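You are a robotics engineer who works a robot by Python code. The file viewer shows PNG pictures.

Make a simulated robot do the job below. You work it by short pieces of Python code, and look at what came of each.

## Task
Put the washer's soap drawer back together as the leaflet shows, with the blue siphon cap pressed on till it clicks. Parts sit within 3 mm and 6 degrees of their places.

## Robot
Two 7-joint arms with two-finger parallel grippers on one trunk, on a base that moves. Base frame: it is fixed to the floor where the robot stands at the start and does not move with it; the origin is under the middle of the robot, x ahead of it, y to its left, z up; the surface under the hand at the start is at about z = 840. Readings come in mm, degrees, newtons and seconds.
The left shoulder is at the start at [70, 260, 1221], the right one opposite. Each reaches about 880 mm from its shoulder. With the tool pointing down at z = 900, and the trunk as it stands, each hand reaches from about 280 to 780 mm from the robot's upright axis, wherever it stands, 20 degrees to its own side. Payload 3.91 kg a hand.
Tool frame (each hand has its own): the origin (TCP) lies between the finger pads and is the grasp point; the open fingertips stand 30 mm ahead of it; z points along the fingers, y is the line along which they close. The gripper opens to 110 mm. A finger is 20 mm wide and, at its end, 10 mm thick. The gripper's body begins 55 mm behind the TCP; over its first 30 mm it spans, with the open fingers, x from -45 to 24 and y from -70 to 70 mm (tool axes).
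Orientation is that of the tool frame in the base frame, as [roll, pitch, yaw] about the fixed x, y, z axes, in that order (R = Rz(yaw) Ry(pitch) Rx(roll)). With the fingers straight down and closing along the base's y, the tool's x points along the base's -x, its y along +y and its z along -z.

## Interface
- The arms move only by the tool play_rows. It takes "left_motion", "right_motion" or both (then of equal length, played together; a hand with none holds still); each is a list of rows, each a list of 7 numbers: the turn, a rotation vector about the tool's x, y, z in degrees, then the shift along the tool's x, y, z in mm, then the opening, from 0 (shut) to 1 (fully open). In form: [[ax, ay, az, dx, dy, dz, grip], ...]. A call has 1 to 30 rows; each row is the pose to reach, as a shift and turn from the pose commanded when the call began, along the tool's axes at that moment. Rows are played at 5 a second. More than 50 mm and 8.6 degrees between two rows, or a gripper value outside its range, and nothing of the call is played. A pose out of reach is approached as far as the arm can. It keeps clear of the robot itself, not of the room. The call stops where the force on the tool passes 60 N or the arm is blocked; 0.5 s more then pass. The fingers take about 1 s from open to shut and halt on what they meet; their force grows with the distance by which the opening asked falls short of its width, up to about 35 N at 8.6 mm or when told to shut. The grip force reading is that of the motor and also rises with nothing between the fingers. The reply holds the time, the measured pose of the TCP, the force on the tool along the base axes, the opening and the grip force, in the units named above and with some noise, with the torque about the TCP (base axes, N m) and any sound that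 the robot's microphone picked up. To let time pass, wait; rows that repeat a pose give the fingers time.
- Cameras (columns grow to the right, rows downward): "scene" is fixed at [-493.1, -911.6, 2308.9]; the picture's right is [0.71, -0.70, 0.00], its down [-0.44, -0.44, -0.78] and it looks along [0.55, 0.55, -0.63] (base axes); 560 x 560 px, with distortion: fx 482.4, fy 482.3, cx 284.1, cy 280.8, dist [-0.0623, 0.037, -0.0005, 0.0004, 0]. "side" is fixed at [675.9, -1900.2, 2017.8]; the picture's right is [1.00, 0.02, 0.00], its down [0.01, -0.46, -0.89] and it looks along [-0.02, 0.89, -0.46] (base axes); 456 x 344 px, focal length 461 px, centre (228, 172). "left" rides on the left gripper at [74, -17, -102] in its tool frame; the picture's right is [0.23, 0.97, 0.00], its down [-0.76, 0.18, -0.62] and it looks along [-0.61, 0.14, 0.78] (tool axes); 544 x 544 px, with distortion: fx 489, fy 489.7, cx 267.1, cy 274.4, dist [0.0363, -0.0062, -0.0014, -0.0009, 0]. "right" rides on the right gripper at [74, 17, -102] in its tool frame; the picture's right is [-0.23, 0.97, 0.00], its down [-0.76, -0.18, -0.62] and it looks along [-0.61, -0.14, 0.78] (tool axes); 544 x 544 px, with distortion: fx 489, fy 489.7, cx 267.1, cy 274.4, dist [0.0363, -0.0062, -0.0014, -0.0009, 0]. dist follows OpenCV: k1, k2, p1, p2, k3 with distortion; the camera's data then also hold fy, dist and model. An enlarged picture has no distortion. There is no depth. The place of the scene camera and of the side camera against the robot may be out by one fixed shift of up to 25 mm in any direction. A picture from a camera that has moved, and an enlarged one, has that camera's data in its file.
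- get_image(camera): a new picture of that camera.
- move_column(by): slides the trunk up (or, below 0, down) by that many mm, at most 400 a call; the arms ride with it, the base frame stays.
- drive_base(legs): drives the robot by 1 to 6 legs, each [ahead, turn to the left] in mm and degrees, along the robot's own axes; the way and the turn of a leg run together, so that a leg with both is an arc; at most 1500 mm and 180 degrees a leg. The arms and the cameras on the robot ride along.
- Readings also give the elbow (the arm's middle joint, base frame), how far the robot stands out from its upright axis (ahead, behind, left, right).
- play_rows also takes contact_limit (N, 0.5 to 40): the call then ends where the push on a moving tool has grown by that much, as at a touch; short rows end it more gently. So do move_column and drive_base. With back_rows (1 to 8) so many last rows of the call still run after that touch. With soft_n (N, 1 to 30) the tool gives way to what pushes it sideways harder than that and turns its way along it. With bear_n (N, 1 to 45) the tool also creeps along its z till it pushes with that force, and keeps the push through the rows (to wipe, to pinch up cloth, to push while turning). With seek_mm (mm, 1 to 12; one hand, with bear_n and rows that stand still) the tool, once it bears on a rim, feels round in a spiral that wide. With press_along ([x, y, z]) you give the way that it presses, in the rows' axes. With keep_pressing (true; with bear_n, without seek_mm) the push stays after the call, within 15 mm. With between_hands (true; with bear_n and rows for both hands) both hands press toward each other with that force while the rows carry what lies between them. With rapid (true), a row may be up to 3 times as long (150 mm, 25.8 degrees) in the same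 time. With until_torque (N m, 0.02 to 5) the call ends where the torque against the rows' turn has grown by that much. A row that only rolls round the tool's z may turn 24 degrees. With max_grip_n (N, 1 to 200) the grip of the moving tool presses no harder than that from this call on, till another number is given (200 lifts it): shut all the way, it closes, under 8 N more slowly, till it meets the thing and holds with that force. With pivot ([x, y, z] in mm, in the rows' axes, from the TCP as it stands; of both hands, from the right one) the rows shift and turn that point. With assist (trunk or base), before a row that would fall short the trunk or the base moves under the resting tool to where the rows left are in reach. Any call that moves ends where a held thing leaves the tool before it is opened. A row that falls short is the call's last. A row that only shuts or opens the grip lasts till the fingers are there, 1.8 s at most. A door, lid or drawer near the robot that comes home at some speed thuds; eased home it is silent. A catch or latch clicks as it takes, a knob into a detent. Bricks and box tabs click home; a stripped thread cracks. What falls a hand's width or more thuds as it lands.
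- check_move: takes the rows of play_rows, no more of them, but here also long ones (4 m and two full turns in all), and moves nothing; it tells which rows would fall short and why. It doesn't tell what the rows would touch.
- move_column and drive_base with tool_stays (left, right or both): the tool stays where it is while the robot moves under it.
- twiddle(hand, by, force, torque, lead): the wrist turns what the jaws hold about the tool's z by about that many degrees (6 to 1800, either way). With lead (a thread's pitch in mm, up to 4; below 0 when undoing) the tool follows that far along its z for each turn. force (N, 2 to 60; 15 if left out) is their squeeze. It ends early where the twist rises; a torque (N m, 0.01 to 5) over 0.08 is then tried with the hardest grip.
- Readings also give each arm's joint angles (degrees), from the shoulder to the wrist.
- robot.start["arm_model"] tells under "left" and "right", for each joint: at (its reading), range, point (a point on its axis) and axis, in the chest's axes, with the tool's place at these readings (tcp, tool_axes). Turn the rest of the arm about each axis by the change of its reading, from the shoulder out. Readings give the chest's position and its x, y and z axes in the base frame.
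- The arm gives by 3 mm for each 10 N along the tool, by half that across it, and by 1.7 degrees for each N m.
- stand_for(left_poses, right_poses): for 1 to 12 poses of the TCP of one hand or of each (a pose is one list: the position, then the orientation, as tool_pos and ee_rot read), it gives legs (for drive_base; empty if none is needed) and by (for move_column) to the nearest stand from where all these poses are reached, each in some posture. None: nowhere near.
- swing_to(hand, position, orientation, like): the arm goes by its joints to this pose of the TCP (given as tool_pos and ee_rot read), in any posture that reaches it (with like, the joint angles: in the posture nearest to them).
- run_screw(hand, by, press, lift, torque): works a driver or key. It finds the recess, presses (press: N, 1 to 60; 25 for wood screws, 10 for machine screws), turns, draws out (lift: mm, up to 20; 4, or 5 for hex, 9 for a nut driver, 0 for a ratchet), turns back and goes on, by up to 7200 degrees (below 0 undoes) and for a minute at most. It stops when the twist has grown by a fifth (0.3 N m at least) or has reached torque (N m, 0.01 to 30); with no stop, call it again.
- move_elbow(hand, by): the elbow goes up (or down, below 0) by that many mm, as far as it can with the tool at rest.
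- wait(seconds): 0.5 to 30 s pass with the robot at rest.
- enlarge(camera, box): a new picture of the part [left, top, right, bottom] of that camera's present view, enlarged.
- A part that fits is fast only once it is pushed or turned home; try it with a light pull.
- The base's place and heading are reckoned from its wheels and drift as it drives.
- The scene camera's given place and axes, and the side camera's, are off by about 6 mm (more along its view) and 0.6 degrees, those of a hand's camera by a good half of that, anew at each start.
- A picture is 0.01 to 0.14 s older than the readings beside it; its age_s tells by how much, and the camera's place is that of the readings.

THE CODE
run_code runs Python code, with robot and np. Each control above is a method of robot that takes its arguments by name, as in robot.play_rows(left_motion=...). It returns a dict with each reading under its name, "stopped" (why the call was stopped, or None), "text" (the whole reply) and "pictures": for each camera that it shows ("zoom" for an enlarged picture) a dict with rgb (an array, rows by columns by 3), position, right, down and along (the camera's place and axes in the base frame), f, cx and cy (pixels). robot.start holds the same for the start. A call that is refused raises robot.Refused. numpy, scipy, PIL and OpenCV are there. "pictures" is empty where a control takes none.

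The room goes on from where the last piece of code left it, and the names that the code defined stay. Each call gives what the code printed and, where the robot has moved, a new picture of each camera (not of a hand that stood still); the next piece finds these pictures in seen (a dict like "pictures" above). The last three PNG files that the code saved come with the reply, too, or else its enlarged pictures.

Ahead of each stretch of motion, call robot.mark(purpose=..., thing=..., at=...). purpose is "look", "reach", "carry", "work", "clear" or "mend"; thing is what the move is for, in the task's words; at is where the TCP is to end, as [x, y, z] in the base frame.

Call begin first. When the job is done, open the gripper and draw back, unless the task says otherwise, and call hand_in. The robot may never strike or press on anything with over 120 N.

Request:
begin()

```text
The code runs in /workdir/runs/start0.
t: 0.0
left_tool_pos: [552.6, 251.9, 1130.9]
left_ee_rot: [-179.9, 0.0, 179.9]
left_ft_force: [-0.2, 0.0, -0.3]
left_wrist_torque: [0.02, -0.02, -0.02]
left_opening: 110.3
left_grasp_force: 0.0
left_joint angles: [122.6, 27.9, -112.2, 91.5, -83.6, 28.3, 149.5]
left_elbow: [370.6, 410.9, 1396.2]
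right_tool_pos: [597.6, -208.7, 1162.8]
right_ee_rot: [180.0, -0.1, 180.0]
right_ft_force: [-0.1, 0.0, -0.5]
right_wrist_torque: [-0.03, 0.01, -0.01]
right_opening: 109.8
right_grasp_force: 0.2
right_joint angles: [124.1, 15.5, -118.1, 73.1, -83.6, 36.3, 141.3]
right_elbow: [385.9, -334.6, 1419.0]
trunk travel left (down, up): [-731.0, 209.0]
robot x, y, heading: [0.8, 1.5, 0.0]
stands out: [651.0, 284.0, 491.0, 418.0]
chest position: [0.2, 0.8, 1221.0]
chest axes: [[1.0, 0.0, -0.0002], [0.0, 1.0, 0.0], [0.0002, 0.0, 1.0]]
at 0 s; pictures: scene, right, left, side
```

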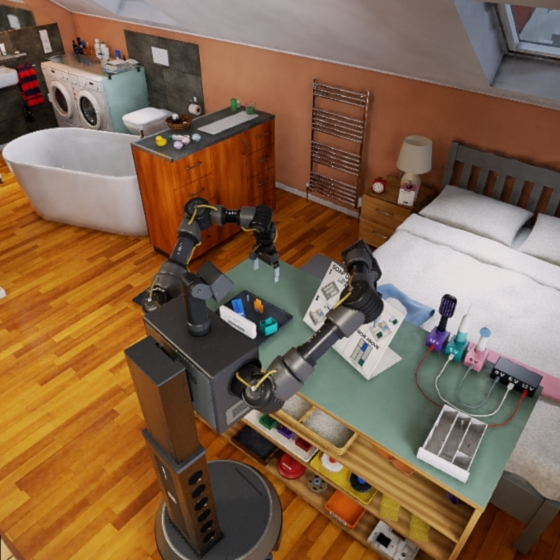

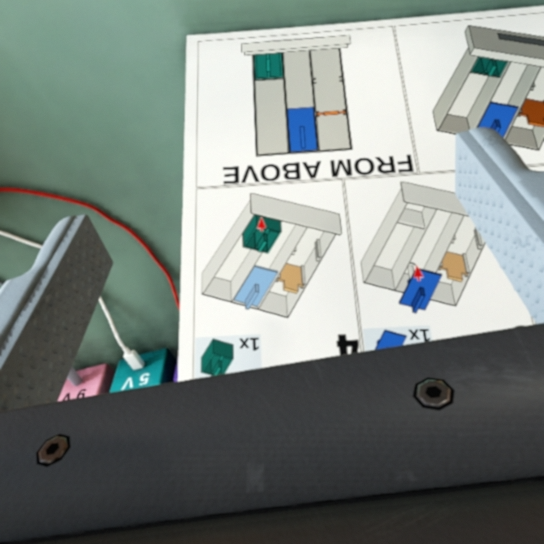

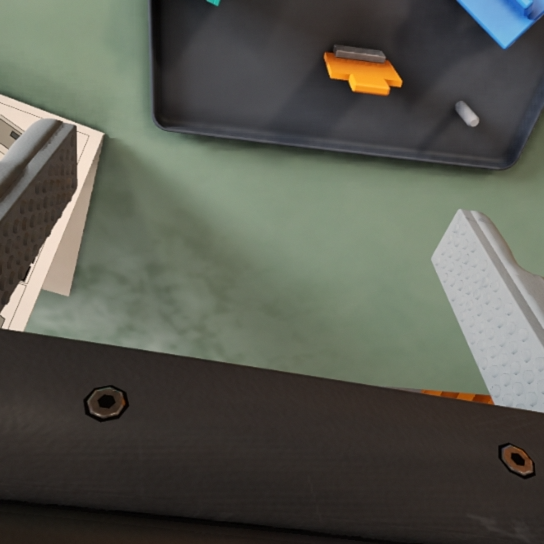

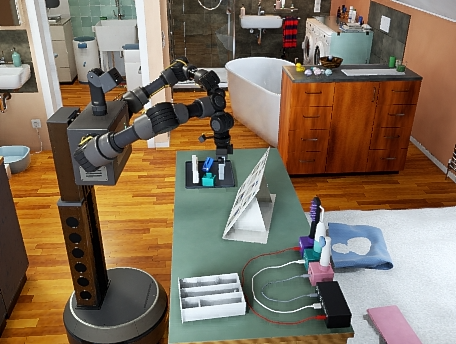

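```python
from PIL import Image
import cv2
def sv(p,name,scale=1,rot=0):
    im=Image.fromarray(p['rgb'] if isinstance(p,dict) else p)
    if rot: im=im.rotate(rot)
    if scale!=1: im=im.resize((int(im.width*scale),int(im.height*scale)),Image.LANCZOS)
    im.save(name)
z1=robot.enlarge(camera='scene',box=[205,270,305,370])['pictures']['zoom']
z2=robot.enlarge(camera='scene',box=[295,255,425,385])['pictures']['zoom']
z3=robot.enlarge(camera='scene',box=[405,392,505,492])['pictures']['zoom']
print(z1['rgb'].shape,{k:v for k,v in z1.items() if k!='rgb'})
sv(z1,'a.png',1.5);sv(z2,'b.png',1.5);sv(z3,'c.png',1.5)
print(robot.start.keys())
print(robot.start['arm_model'])
```

```text
(560, 560, 3) {'position': array([-493.1, -911.6, 2308.9]), 'right': array([ 0.7098, -0.7044,  0.    ]), 'down': array([-0.4404, -0.4438, -0.7804]), 'along': array([ 0.5498,  0.5539, -0.6253]), 'f': 2691.0, 'cx': 442.9, 'cy': 60.0, 'age_s': 0.087}
dict_keys(['stopped', 'text', 't', 'left_tool_pos', 'left_ee_rot', 'left_ft_force', 'left_wrist_torque', 'left_opening', 'left_grasp_force', 'left_joint angles', 'left_elbow', 'right_tool_pos', 'right_ee_rot', 'right_ft_force', 'right_wrist_torque', 'right_opening', 'right_grasp_force', 'right_joint angles', 'right_elbow', 'trunk travel left (down, up)', 'robot x, y, heading', 'stands out', 'chest position', 'chest axes', 'pictures', 'arm_model'])
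{'left': {'at': [122.58, 27.92, -112.2, 91.51, -83.65, 28.29, 149.54], 'range': [[-66.0, 170.0], [-23.0, 147.0], [-147.0, 147.0], [2.0, 144.0], [-84.0, 84.0], [-115.0, 115.0], [-172.0, 172.0]], 'point': [[69.7, 187.7, 0.1], [69.7, 260.1, 0.1], [154.3, 313.3, 54.1], [369.1, 411.9, 177.5], [520.0, 233.1, 169.6], [551.7, 251.7, 101.3], [551.7, 251.7, 46.3]], 'axis': [[0.0, -1.0, 0.0], [-0.5386, 0.0, 0.8426], [-0.7445, -0.4683, -0.4759], [0.3495, 0.3339, -0.8754], [-0.7592, -0.4465, -0.4735], [-0.5069, 0.862, 0.0], [0.0004, 0.0002, 1.0]], 'slides': [False, False, False, False, False, False, False], 'tcp': [551.6, 251.7, -88.7], 'tool_axes': [[-1.0, 0.0001, 0.0004], [0.0001, 1.0, -0.0002], [-0.0004, -0.0002, -1.0]]}, 'right': {'at': [124.14, 15.53, -118.13, 73.07, -83.65, 36.32, 141.31], 'range': [[-66.0, 170.0], [-23.0, 147.0], [-147.0, 147.0], [2.0, 144.0], [-84.0, 84.0], [-115.0, 115.0], [-172.0, 172.0]], 'point': [[69.7, -187.8, 0.1], [69.7, -260.2, 0.1], [160.3, -290.6, 61.5], [385.7, -335.2, 196.7], [561.3, -180.2, 194.5], [597.1, -208.9, 132.0], [597.1, -208.9, 77.0]], 'axis': [[0.0, -1.0, 0.0], [0.5613, 0.0, -0.8276], [0.7974, -0.2677, 0.5408], [-0.3906, 0.4542, 0.8007], [0.6288, -0.5036, 0.5924], [0.625, 0.7806, 0.0002], [0.0002, 0.0001, -1.0]], 'slides': [False, False, False, False, False, False, False], 'tcp': [597.2, -208.9, -58.0], 'tool_axes': [[-1.0, -0.0001, -0.0002], [-0.0001, 1.0, 0.0001], [0.0002, 0.0001, -1.0]]}}
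at 0 s; pictures: a.png, b.png, c.png
```

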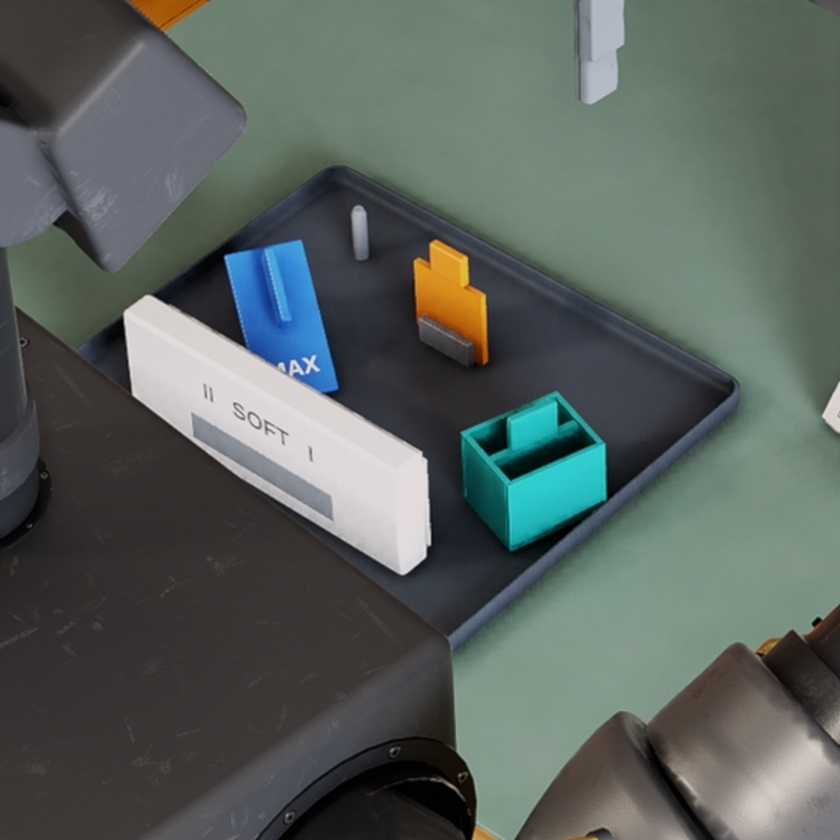

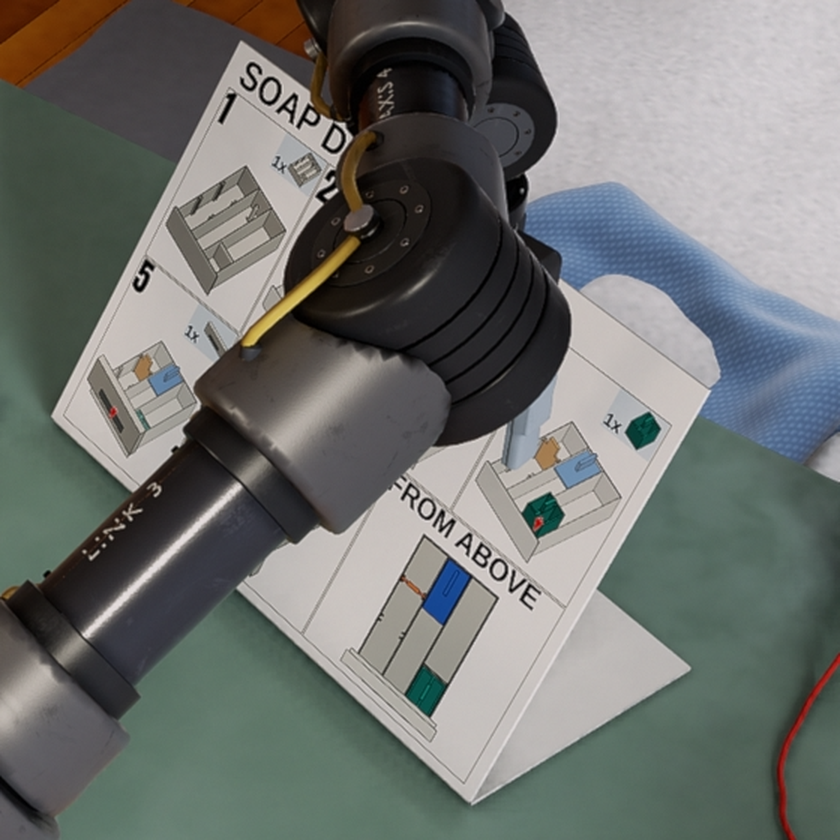

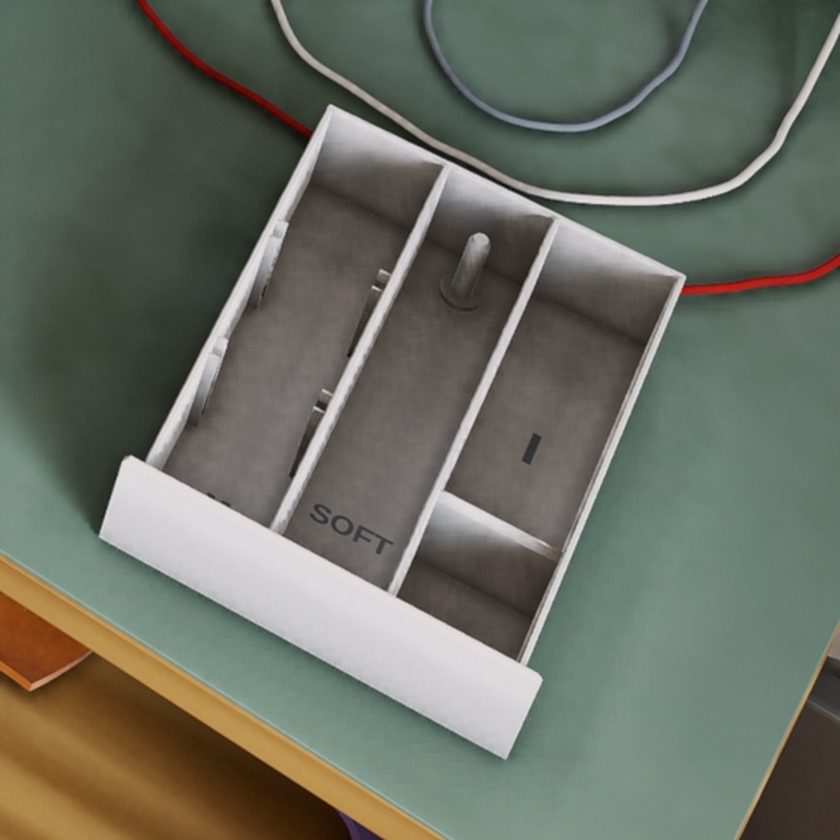

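```python
S1,S2,S3=z1,z2,z3
r1=robot.enlarge(camera='right',box=[200,15,400,215])['pictures']['zoom']
r2=robot.enlarge(camera='right',box=[180,180,380,380])['pictures']['zoom']
r3=robot.enlarge(camera='right',box=[340,165,540,365])['pictures']['zoom']
sv(r1,'a.png',1.6,180);sv(r2,'b.png',1.6,180);sv(r3,'c.png',1.6,180)
```

```text
at 0 s; pictures: a.png, b.png, c.png
```

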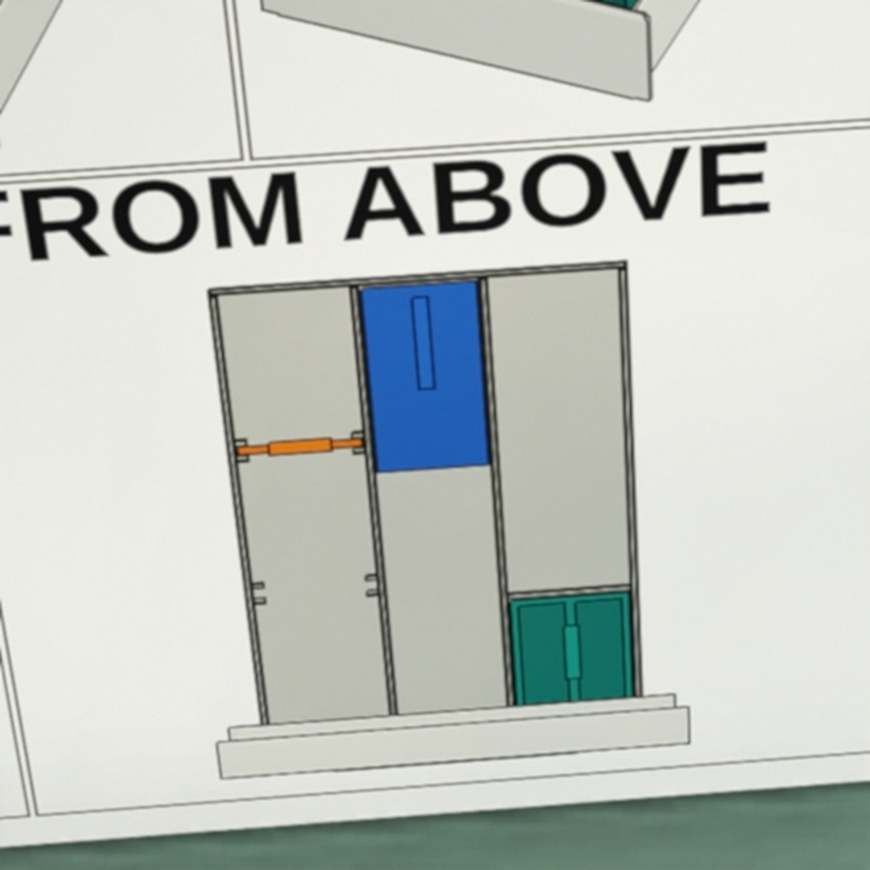

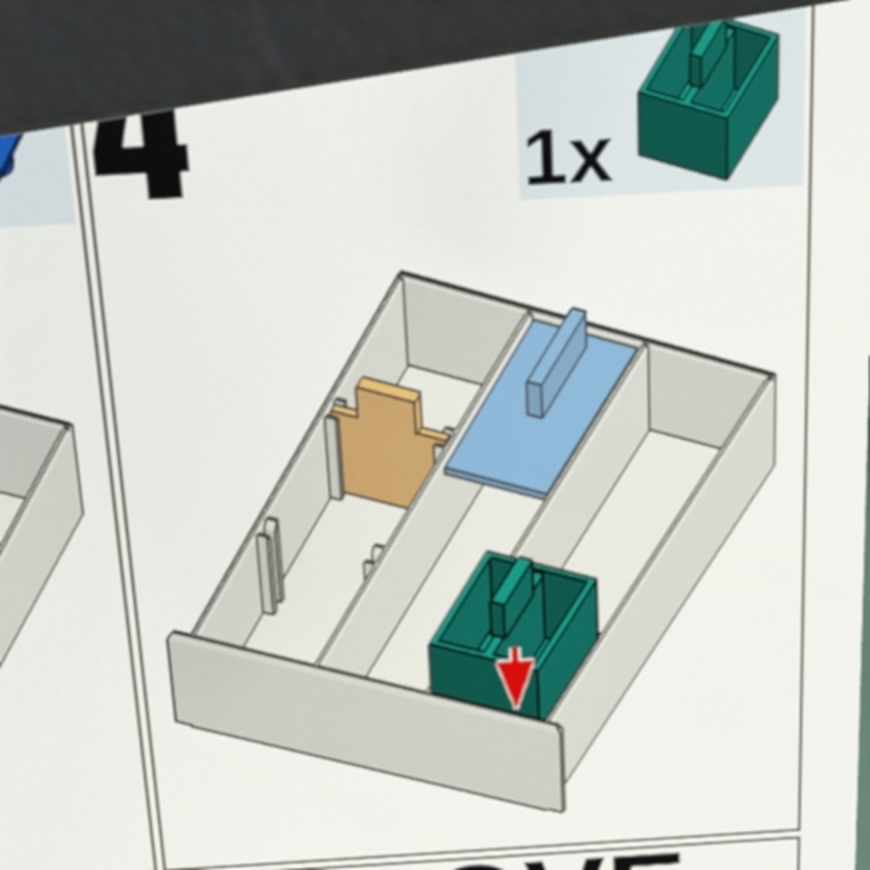

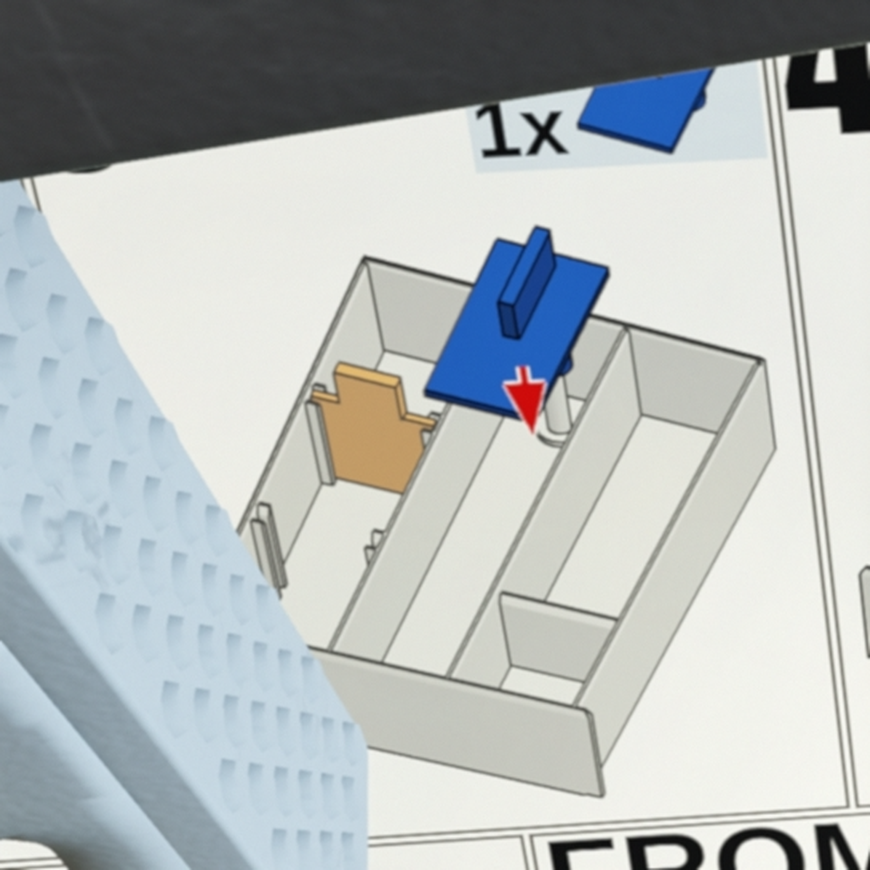

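```python
D1=robot.enlarge(camera='side',box=[175,135,251,211])['pictures']['zoom']
D3=robot.enlarge(camera='side',box=[172,258,252,338])['pictures']['zoom']
r4=robot.enlarge(camera='right',box=[384,0,544,160])['pictures']['zoom']
print(D1['rgb'].shape)
sv(D1,'a.png',2);sv(D3,'b.png',2);sv(r4,'c.png',1.6,180)
```

```text
(344, 456, 3)
at 0 s; pictures: a.png, b.png, c.png
```

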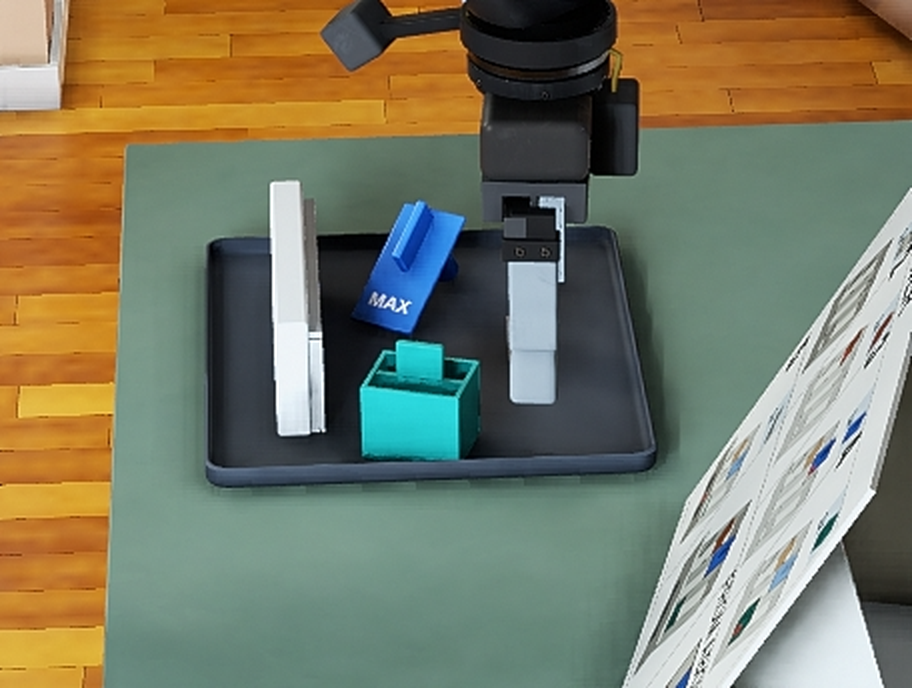

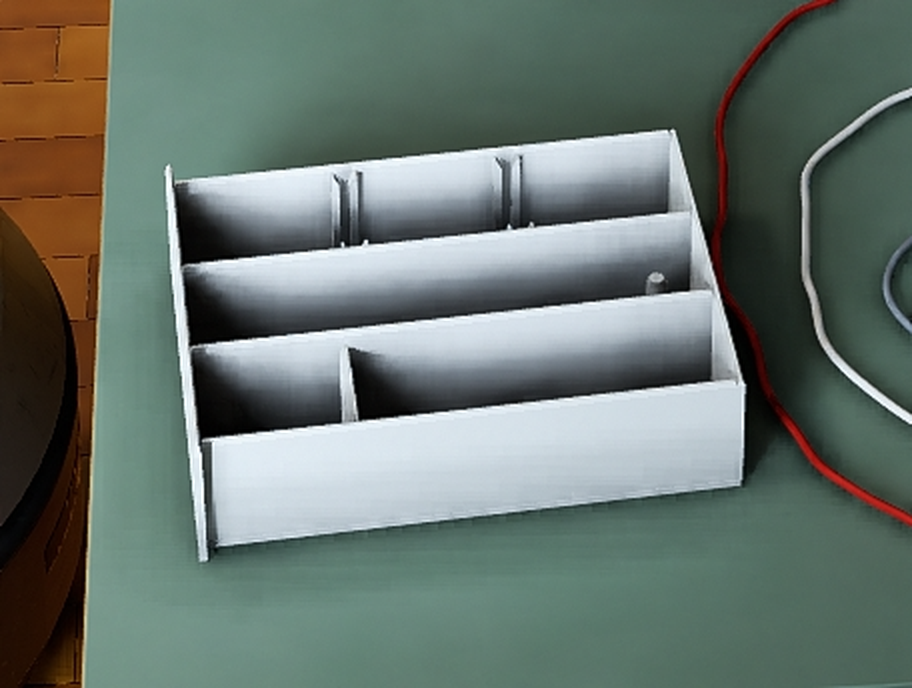

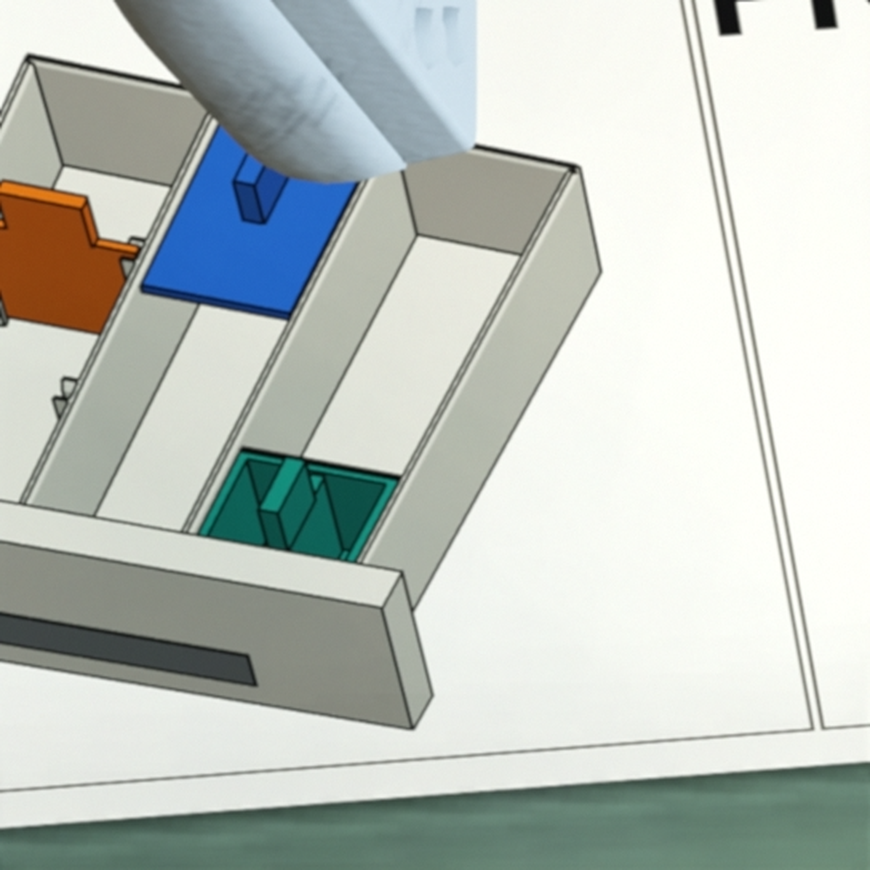

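```python
a=robot.enlarge(camera='scene',box=[298,285,348,335])['pictures']['zoom']
L1=robot.enlarge(camera='left',box=[300,0,544,180])['pictures']['zoom']
b=robot.enlarge(camera='side',box=[188,150,228,180])['pictures']['zoom']
sv(a,'a.png',1.5);sv(L1,'b.png',1.6);sv(b,'c.png',2)
```

```text
at 0 s; pictures: a.png, b.png, c.png
```

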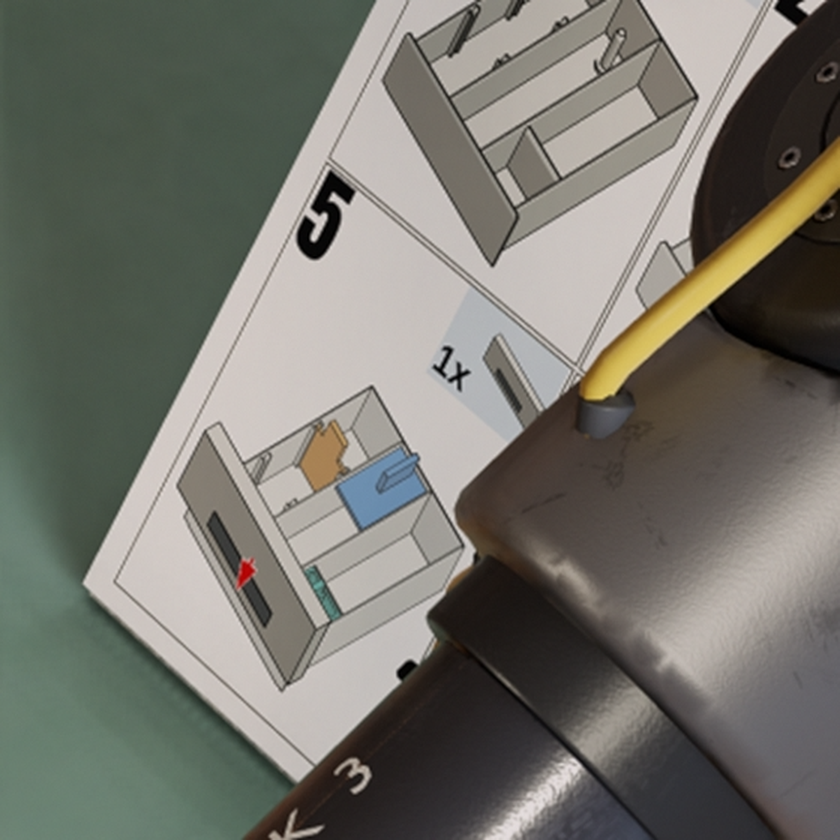

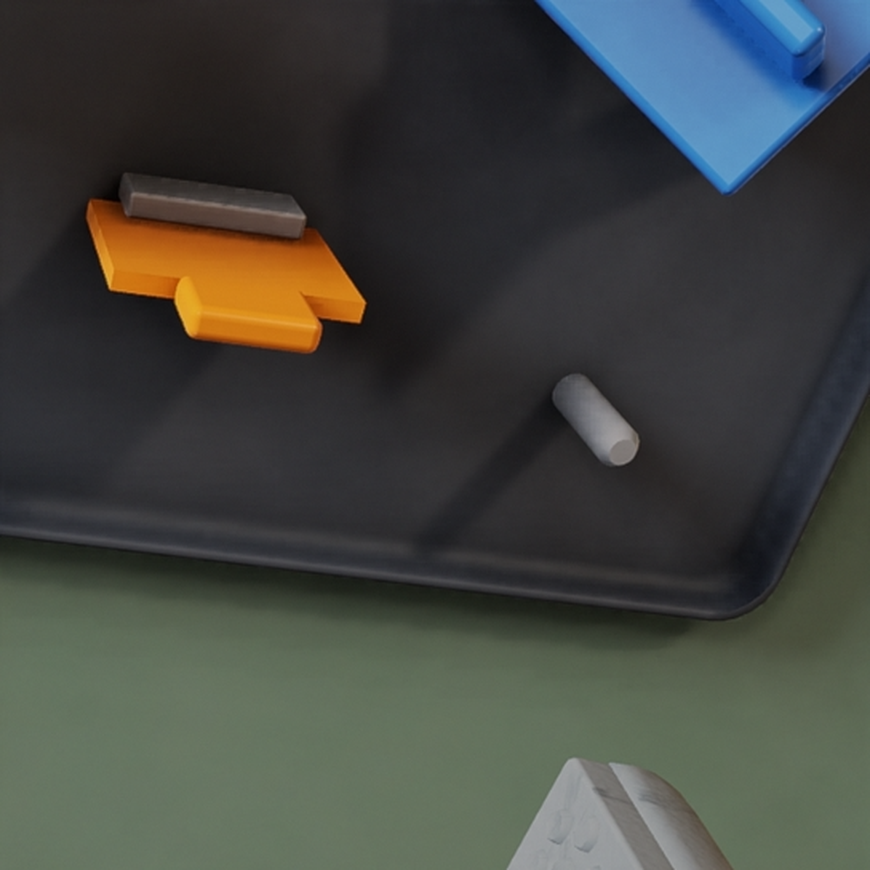

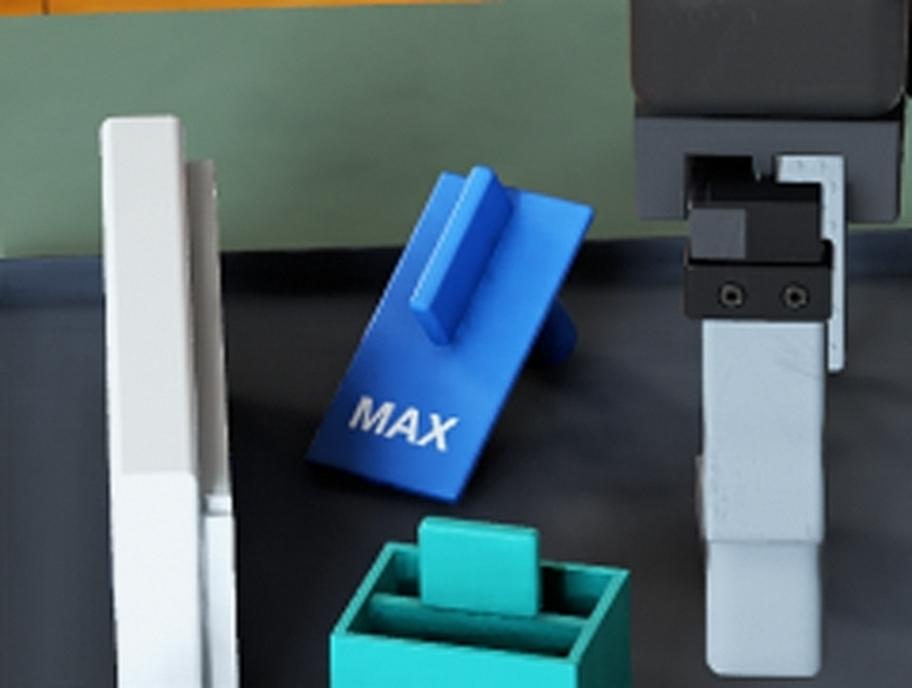

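```python
from scipy.spatial.transform import Rotation as Rot
from scipy.optimize import least_squares
np.set_printoptions(precision=2,suppress=True,linewidth=150)
def ray(p,u,v,s=1):
    # u,v in a picture scaled by s (continuous coordinates)
    u=u/s;v=v/s
    d=p['along']+p['right']*(u-p['cx'])/p['f']+p['down']*(v-p['cy'])/p['f']
    return np.array(p['position'],float),d/np.linalg.norm(d)
def onz(p,u,v,z,s=1):
    o,d=ray(p,u,v,s);return o+d*(z-o[2])/d[2]
def tri(*rs):
    A=np.zeros((3,3));b=np.zeros(3)
    for o,d in rs:
        M=np.eye(3)-np.outer(d,d);A+=M;b+=M@o
    x=np.linalg.solve(A,b)
    return x,[round(float(np.linalg.norm(np.cross(x-o,d))),1) for o,d in rs]
def proj(p,X,s=1):
    X=np.atleast_2d(X)-p['position'];z=X@p['along']
    return np.c_[p['cx']+p['f']*(X@p['right'])/z,p['cy']+p['f']*(X@p['down'])/z]*s
D2=b
print('drawer')
for n,a_,b_ in [('rear left top',(331,105),(673,130)),('rear right top',(685,276),(744,383)),('front L top',(130,456),(168,167)),('front R top',(541,675),(201,447)),('front R bot',(506,758),(202,561)),('peg',(480,240),(656,276))]:
    print(n,*tri(ray(S3,*a_,1.5),ray(D3,*b_,2)))
print('tray')
for n,a_,b_ in [('green a',(463,432),(383,350)),('green b',(558,392),(480,362)),('green c',(606,445),(459,396)),('green d',(509,483),(360,386)),('green d bot',(511,549),(362,455)),('cap rl',(225,255),(406,204)),('cap rr',(302,240),(465,216)),('cap fr',(338,389),(411,333)),('panel L',(126,312),(271,183)),('panel R',(401,463),(274,322))]:
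    print(n,*tri(ray(S1,*a_,1.5),ray(D1,*b_,2)))
print('with left')
for n,a_,b_ in [('peg top',(359,208),(622,451)),('cap rr',(302,240),(726,191)),('div sh L',(415,261),(366,304)),('div sh R',(484,296),(111,275))]:
    print(n,*tri(ray(S1,*a_,1.5),ray(L1,*b_,1.6)))
print('table edge',onz(S3,0,550,840,1.5),onz(S3,470,840,840,1.5),onz(D3,110,0,840,2),onz(D3,85,680,840,2),onz(D1,127,145,840,2))
print('leaflet',onz(S2,52,415,840,1.5),onz(S2,472,803,840,1.5),onz(S2,692,669,840,1.5))
sd=robot.start['pictures']['side']
print(tri(ray(S2,241,41,1.5),ray(sd,270,148)),tri(ray(S2,712,388,1.5),ray(sd,257,193)))
```

```text
drawer
rear left top [ 678.51 -558.48  884.69] [9.1, 9.1]
rear right top [ 707.13 -710.08  884.01] [8.9, 8.9]
front L top [ 463.38 -592.04  889.34] [9.3, 9.3]
front R top [ 494.67 -755.82  889.84] [9.6, 9.6]
front R bot [ 492.69 -757.28  831.35] [9.3, 9.3]
peg [ 671.36 -637.39  872.92] [9.5, 9.5]
tray
green a [506.39 241.24 877.17] [11.0, 11.0]
green b [563.29 229.92 875.66] [11.2, 11.2]
green c [552.79 182.96 877.74] [12.2, 12.2]
green d [496.37 195.86 878.2 ] [10.6, 10.6]
green d bot [495.89 195.37 832.64] [11.3, 11.3]
cap rl [508.47 434.15 877.93] [11.3, 11.3]
cap rr [545.88 413.45 879.44] [11.9, 11.9]
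cap fr [514.87 352.15 829.73] [11.9, 11.9]
panel L [426.62 414.64 900.81] [11.5, 11.5]
panel R [446.67 220.97 907.08] [9.3, 9.3]
with left
peg top [586.17 422.34 858.36] [4.4, 4.4]
cap rr [529.68 404.19 881.61] [5.3, 5.3]
div sh L [565.78 351.4  874.81] [3.7, 3.7]
div sh R [571.02 300.94 877.46] [2.9, 2.9]
table edge [ 412.36 -573.66  840.  ] [ 437.94 -770.89  840.  ] [ 418.18 -405.55  840.  ] [ 461.21 -816.57  840.  ] [316.5 621.  840. ]
leaflet [664.7  135.49 840.  ] [ 597.35 -277.87  840.  ] [ 782.28 -309.69  840.  ]
(array([ 835.81,  130.15, 1082.9 ]), [6.8, 6.8]) (array([ 761.24, -293.18, 1083.96]), [0.1, 0.1])
at 0 s; pictures: none, as the robot has not moved
```

```python
AM=robot.start['arm_model']
def fk(q,hand='left',full=False):
    m=AM[hand];R=np.eye(3);t=np.zeros(3);pts=[]
    for i in range(7):
        p=np.array(m['point'][i]);a=np.array(m['axis'][i]);a/=np.linalg.norm(a)
        pts.append(R@p+t)
        Ri=Rot.from_rotvec(a*np.radians(q[i]-m['at'][i])).as_matrix()
        t=R@(p-Ri@p)+t;R=R@Ri
    P=R@np.array(m['tcp'])+t;A=R@np.array(m['tool_axes']).T
    return (P,A,pts) if full else (P,A)
def Rz(a): return Rot.from_euler('z',a,degrees=True).as_matrix()
def Rdown(camdir,tilt=0):
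    # tool down; tool x (camera side) points to azimuth camdir; tilt about tool y
    return Rz(camdir)@np.diag([1.,-1,-1])@Rot.from_euler('y',tilt,degrees=True).as_matrix()
def eul(R): return Rot.from_matrix(R).as_euler('xyz',degrees=True)
def ik(P,R,base,hand='left',q0=None,cz=1221,w=0.02):
    Rb=Rz(base[2]);Pc=Rb.T@(np.array(P)-[base[0],base[1],cz]);Rc=Rb.T@R
    rg=np.array(AM[hand]['range']);q0=np.array(AM[hand]['at'] if q0 is None else q0)
    q0=np.clip(q0,rg[:,0]+.01,rg[:,1]-.01)
    def f(q):
        p,a=fk(q,hand);return np.r_[p-Pc,Rot.from_matrix(a@Rc.T).as_rotvec()*300,(q-q0)*w]
    s=least_squares(f,q0,bounds=(rg[:,0],rg[:,1]),max_nfev=60)
    return s.x,np.linalg.norm(s.fun[:6])
print(Rdown(63,-35),Rdown(63,35))
poses={'divP-':([620,-595,930],Rdown(-79)),'divP+':([620,-595,930],Rdown(101)),
'capG':([510,390,910],Rdown(63,35)),'capG2':([510,390,910],Rdown(243,-35)),'capP':([671,-637,920],Rdown(11)),'capP2':([671,-637,920],Rdown(191)),
'grG':([525,208,920],Rdown(-12)),'grG2':([525,208,920],Rdown(168)),'grP':([520,-718,920],Rdown(11)),'grP2':([520,-718,920],Rdown(191)),
'paG':([435,315,920],Rdown(-84)),'paG2':([435,315,920],Rdown(96)),'paP':([470,-675,920],Rdown(-79)),'paP2':([470,-675,920],Rdown(101))}
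for base in [(40,-185,-75),(70,-200,-55)]:
    print(base)
    for n,(P,R) in poses.items():
        best=None
        for q7 in (-120,0,120):
            q0=np.array(AM['left']['at']);q0[6]=q7
            q,e=ik(P,R,base,q0=q0)
            if best is None or e<best[1]-.5: best=(q,e)
        print(n,best[0].round(0),round(best[1],1))
```

```text
[[ 0.37  0.89 -0.26]
 [ 0.73 -0.45 -0.51]
 [-0.57  0.   -0.82]] [[ 0.37  0.89  0.26]
 [ 0.73 -0.45  0.51]
 [ 0.57  0.   -0.82]]
(40, -185, -75)
divP- [ 100.   50. -115.   84.  -74.    8.  -61.] 0.0
divP+ [  97.   51. -108.   83.  -78.    6.  118.] 0.0
capG [ -36.   43. -147.   89.  -84. -109. -159.] 56.8
capG2 [  64.  147. -147.   87.  -25.  -10.  172.] 88.5
capP [  91.   43. -102.   55.  -81.    7.    8.] 0.0
capP2 [ 103.   40. -134.   64.  -61.   24. -158.] 0.0
grG [  50.  147. -147.  107.   -9.   16.  -75.] 9.2
grG2 [  50.  147. -147.  107.   -9.   16.  105.] 9.1
grP [ 90.  27. -98.  57. -83.   4.  26.] 0.0
grP2 [ 100.   25. -127.   65.  -64.   22. -142.] 0.0
paG [  59.  147. -147.   88.  -30.   28. -160.] 102.7
paG2 [  59.  147. -147.   88.  -30.   28.   20.] 102.8
paP [  95.   32. -109.   82.  -75.    7.  -43.] 0.0
paP2 [  92.   32. -102.   81.  -79.    4.  135.] 0.0
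(70, -200, -55)
divP- [  96.   17. -111.   63.  -75.   13.  -68.] 0.0
divP+ [  92.   18. -103.   60.  -81.    8.  109.] 0.0
capG [  61.  147. -138.  109.  -12.  -27.  -19.] 0.0
capG2 [  61.  147. -138.  109.  -12.  -27.  161.] 0.0
capP [  91.   -0. -137.   23.  -69.   43.    7.] 0.1
capP2 [  98.    3. -147.   41.  -51.   45. -154.] 0.0
grG [  65.  147. -112.  121.  -49.    1.  -76.] 0.0
grG2 [  65.  147. -112.  121.  -49.    1.  104.] 0.0
grP [  91.  -17. -146.   23.  -62.   51.   28.] 0.1
grP2 [  95.  -14. -147.   34.  -53.   49. -141.] 0.1
paG [  51.  147. -140.  109.  -14.   13. -164.] 0.0
paG2 [  51.  147. -140.  109.  -14.   13.   16.] 0.0
paP [  93.   -3. -109.   54.  -77.   13.  -56.] 0.0
paP2 [  90.   -2. -100.   50.  -82.    7.  119.] 0.0
at 0 s; pictures: none, as the robot has not moved
```

```python
st=robot.start
def pose(r,h='left'): return np.array(r[h+'_tool_pos'],float),Rot.from_euler('xyz',r[h+'_ee_rot'],degrees=True).as_matrix()
r=robot.enlarge(camera='left',box=[0,0,544,544]);print(r.keys());print(r['text'])
L0=r['pictures']['zoom'];print({k:v for k,v in L0.items() if k!='rgb'})
print({k:v for k,v in st['pictures']['left'].items() if k!='rgb'})
P0,R0=pose(st)
np.set_printoptions(precision=4)
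print(R0.T@(L0['position']-P0),R0.T@L0['right'],R0.T@L0['down'],R0.T@L0['along'])
np.set_printoptions(precision=2)
def draw(p,segs,name,s=1.6,col=(255,0,0),pts=None,rot=0):
    im=np.array(Image.fromarray(p['rgb']).resize((int(p['rgb'].shape[1]*s),int(p['rgb'].shape[0]*s)),Image.LANCZOS))
    for a,b in segs:
        uv=(proj(p,np.array([a,b]),s)*16).astype(int)
        cv2.line(im,tuple(map(int,uv[0])),tuple(map(int,uv[1])),col,1,cv2.LINE_AA,4)
    if pts is not None:
        for uv in proj(p,np.array(pts),s): cv2.circle(im,(int(uv[0]*16),int(uv[1]*16)),40,(255,255,0),1,cv2.LINE_AA,4)
    Image.fromarray(im).rotate(rot).save(name)
def boxsegs(lo,hi,P=np.zeros(3),R=np.eye(3)):
    c=[np.array([x,y,z],float) for x in(lo[0],hi[0]) for y in(lo[1],hi[1]) for z in(lo[2],hi[2])]
    return [(P+R@c[i],P+R@c[j]) for i in range(8) for j in range(i+1,8) if bin(i^j).count('1')==1]
def fingers(P,R,w): return boxsegs((-10,w/2,-20),(10,w/2+10,30),P,R)+boxsegs((-10,-w/2-10,-20),(10,-w/2,30),P,R)
draw(L0,fingers(P0,R0,110),'a.png')
Sf=robot.enlarge(camera='scene',box=[220,200,314,294])['pictures']['zoom']
draw(Sf,fingers(P0,R0,110),'b.png')
Df=robot.enlarge(camera='side',box=[165,100,285,190])['pictures']['zoom']
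draw(Df,fingers(P0,R0,110)+fingers(*pose(st,'right'),110),'c.png',2)
```

```text
dict_keys(['stopped', 'text', '1.01 times; it has an f, cx and cy of its own', 'pictures'])
1.01 times; it has an f, cx and cy of its own
{'position': array([ 477.4,  235.5, 1232.8]), 'right': array([-0.23,  0.97,  0.  ]), 'down': array([0.76, 0.18, 0.62]), 'along': array([ 0.61,  0.14, -0.78]), 'f': 494.1, 'cx': 266.7, 'cy': 273.6, 'age_s': 0.049}
{'position': array([ 477.4,  235.5, 1232.8]), 'right': array([-0.23,  0.97,  0.  ]), 'down': array([0.76, 0.18, 0.62]), 'along': array([ 0.61,  0.14, -0.78]), 'f': 489.0, 'cx': 267.1, 'cy': 274.4, 'fy': 489.7, 'dist': array([ 0.04, -0.01, -0.  , -0.  ,  0.  ]), 'model': 'radial', 'age_s': 0.049}
[  75.1713  -16.709  -101.871 ] [ 0.2298  0.9733 -0.0018] [-0.7621  0.1787 -0.6224] [-0.6054  0.1443  0.7827]
at 0 s; pictures: a.png, b.png, c.png
```

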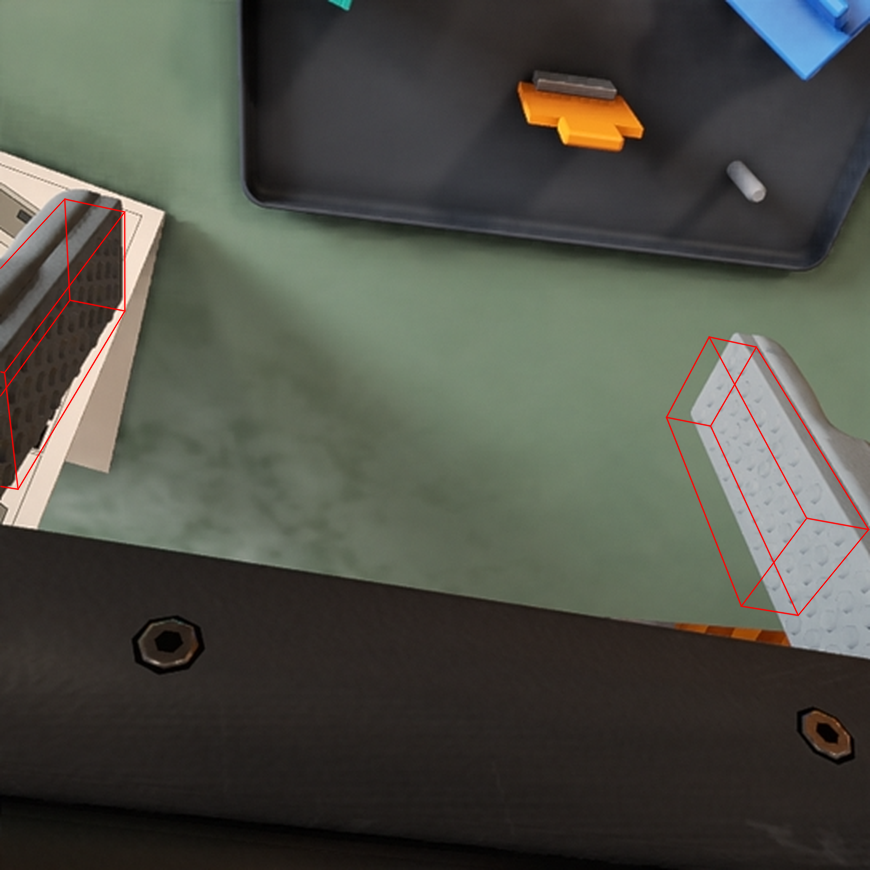

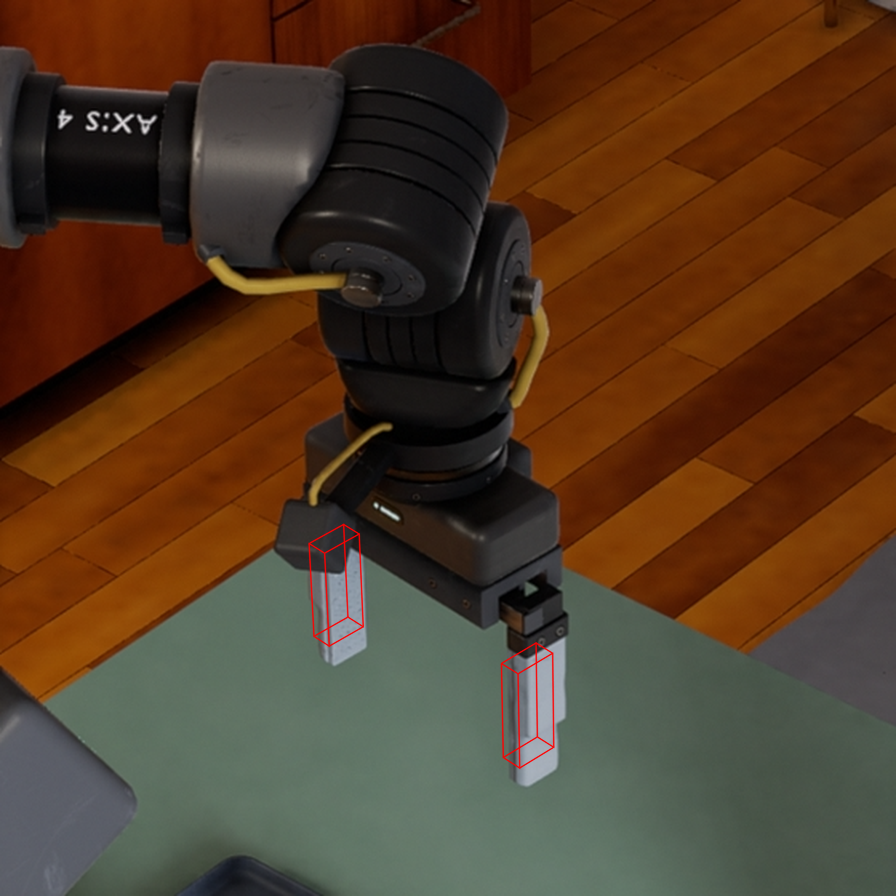

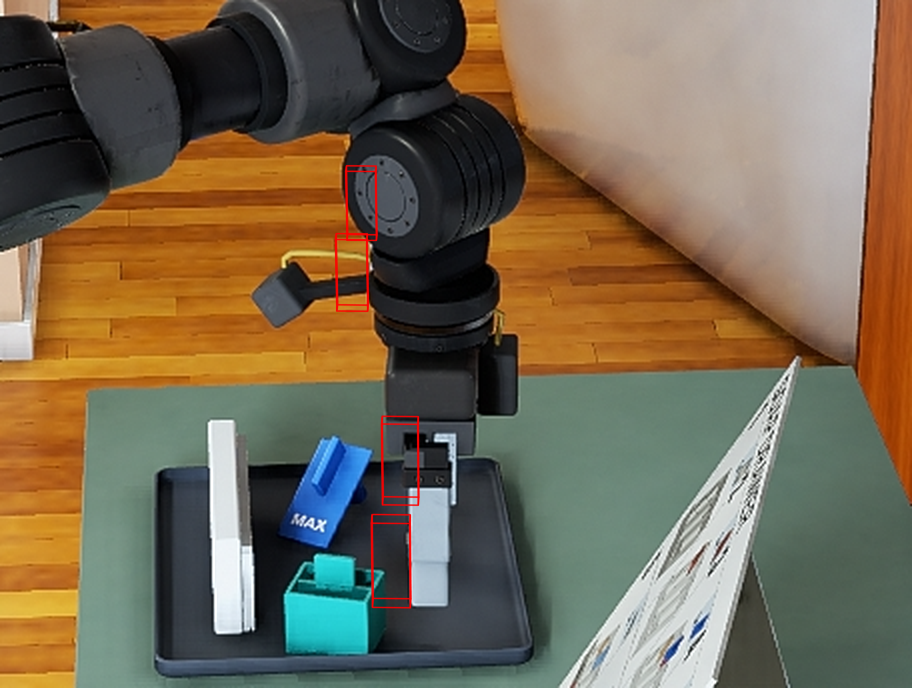

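```python
def zoom(cam,box): return robot.enlarge(camera=cam,box=[int(v) for v in box])['pictures']['zoom']
Fa=zoom('left',[0,100,250,350]);Fb=zoom('left',[324,195,544,415]);RR0=zoom('right',[0,0,544,544])
sv(Fa,'a.png',1.6);sv(Fb,'b.png',1.6)
PR,RR=pose(st,'right')
draw(RR0,fingers(PR,RR,110)+[(PR+RR@[24,-70,-55],PR+RR@[24,70,-55])],'c.png')
print(RR.T@(RR0['position']-PR))
```

```text
[  74.18   17.2  -102.47]
at 0 s; pictures: a.png, b.png, c.png
```

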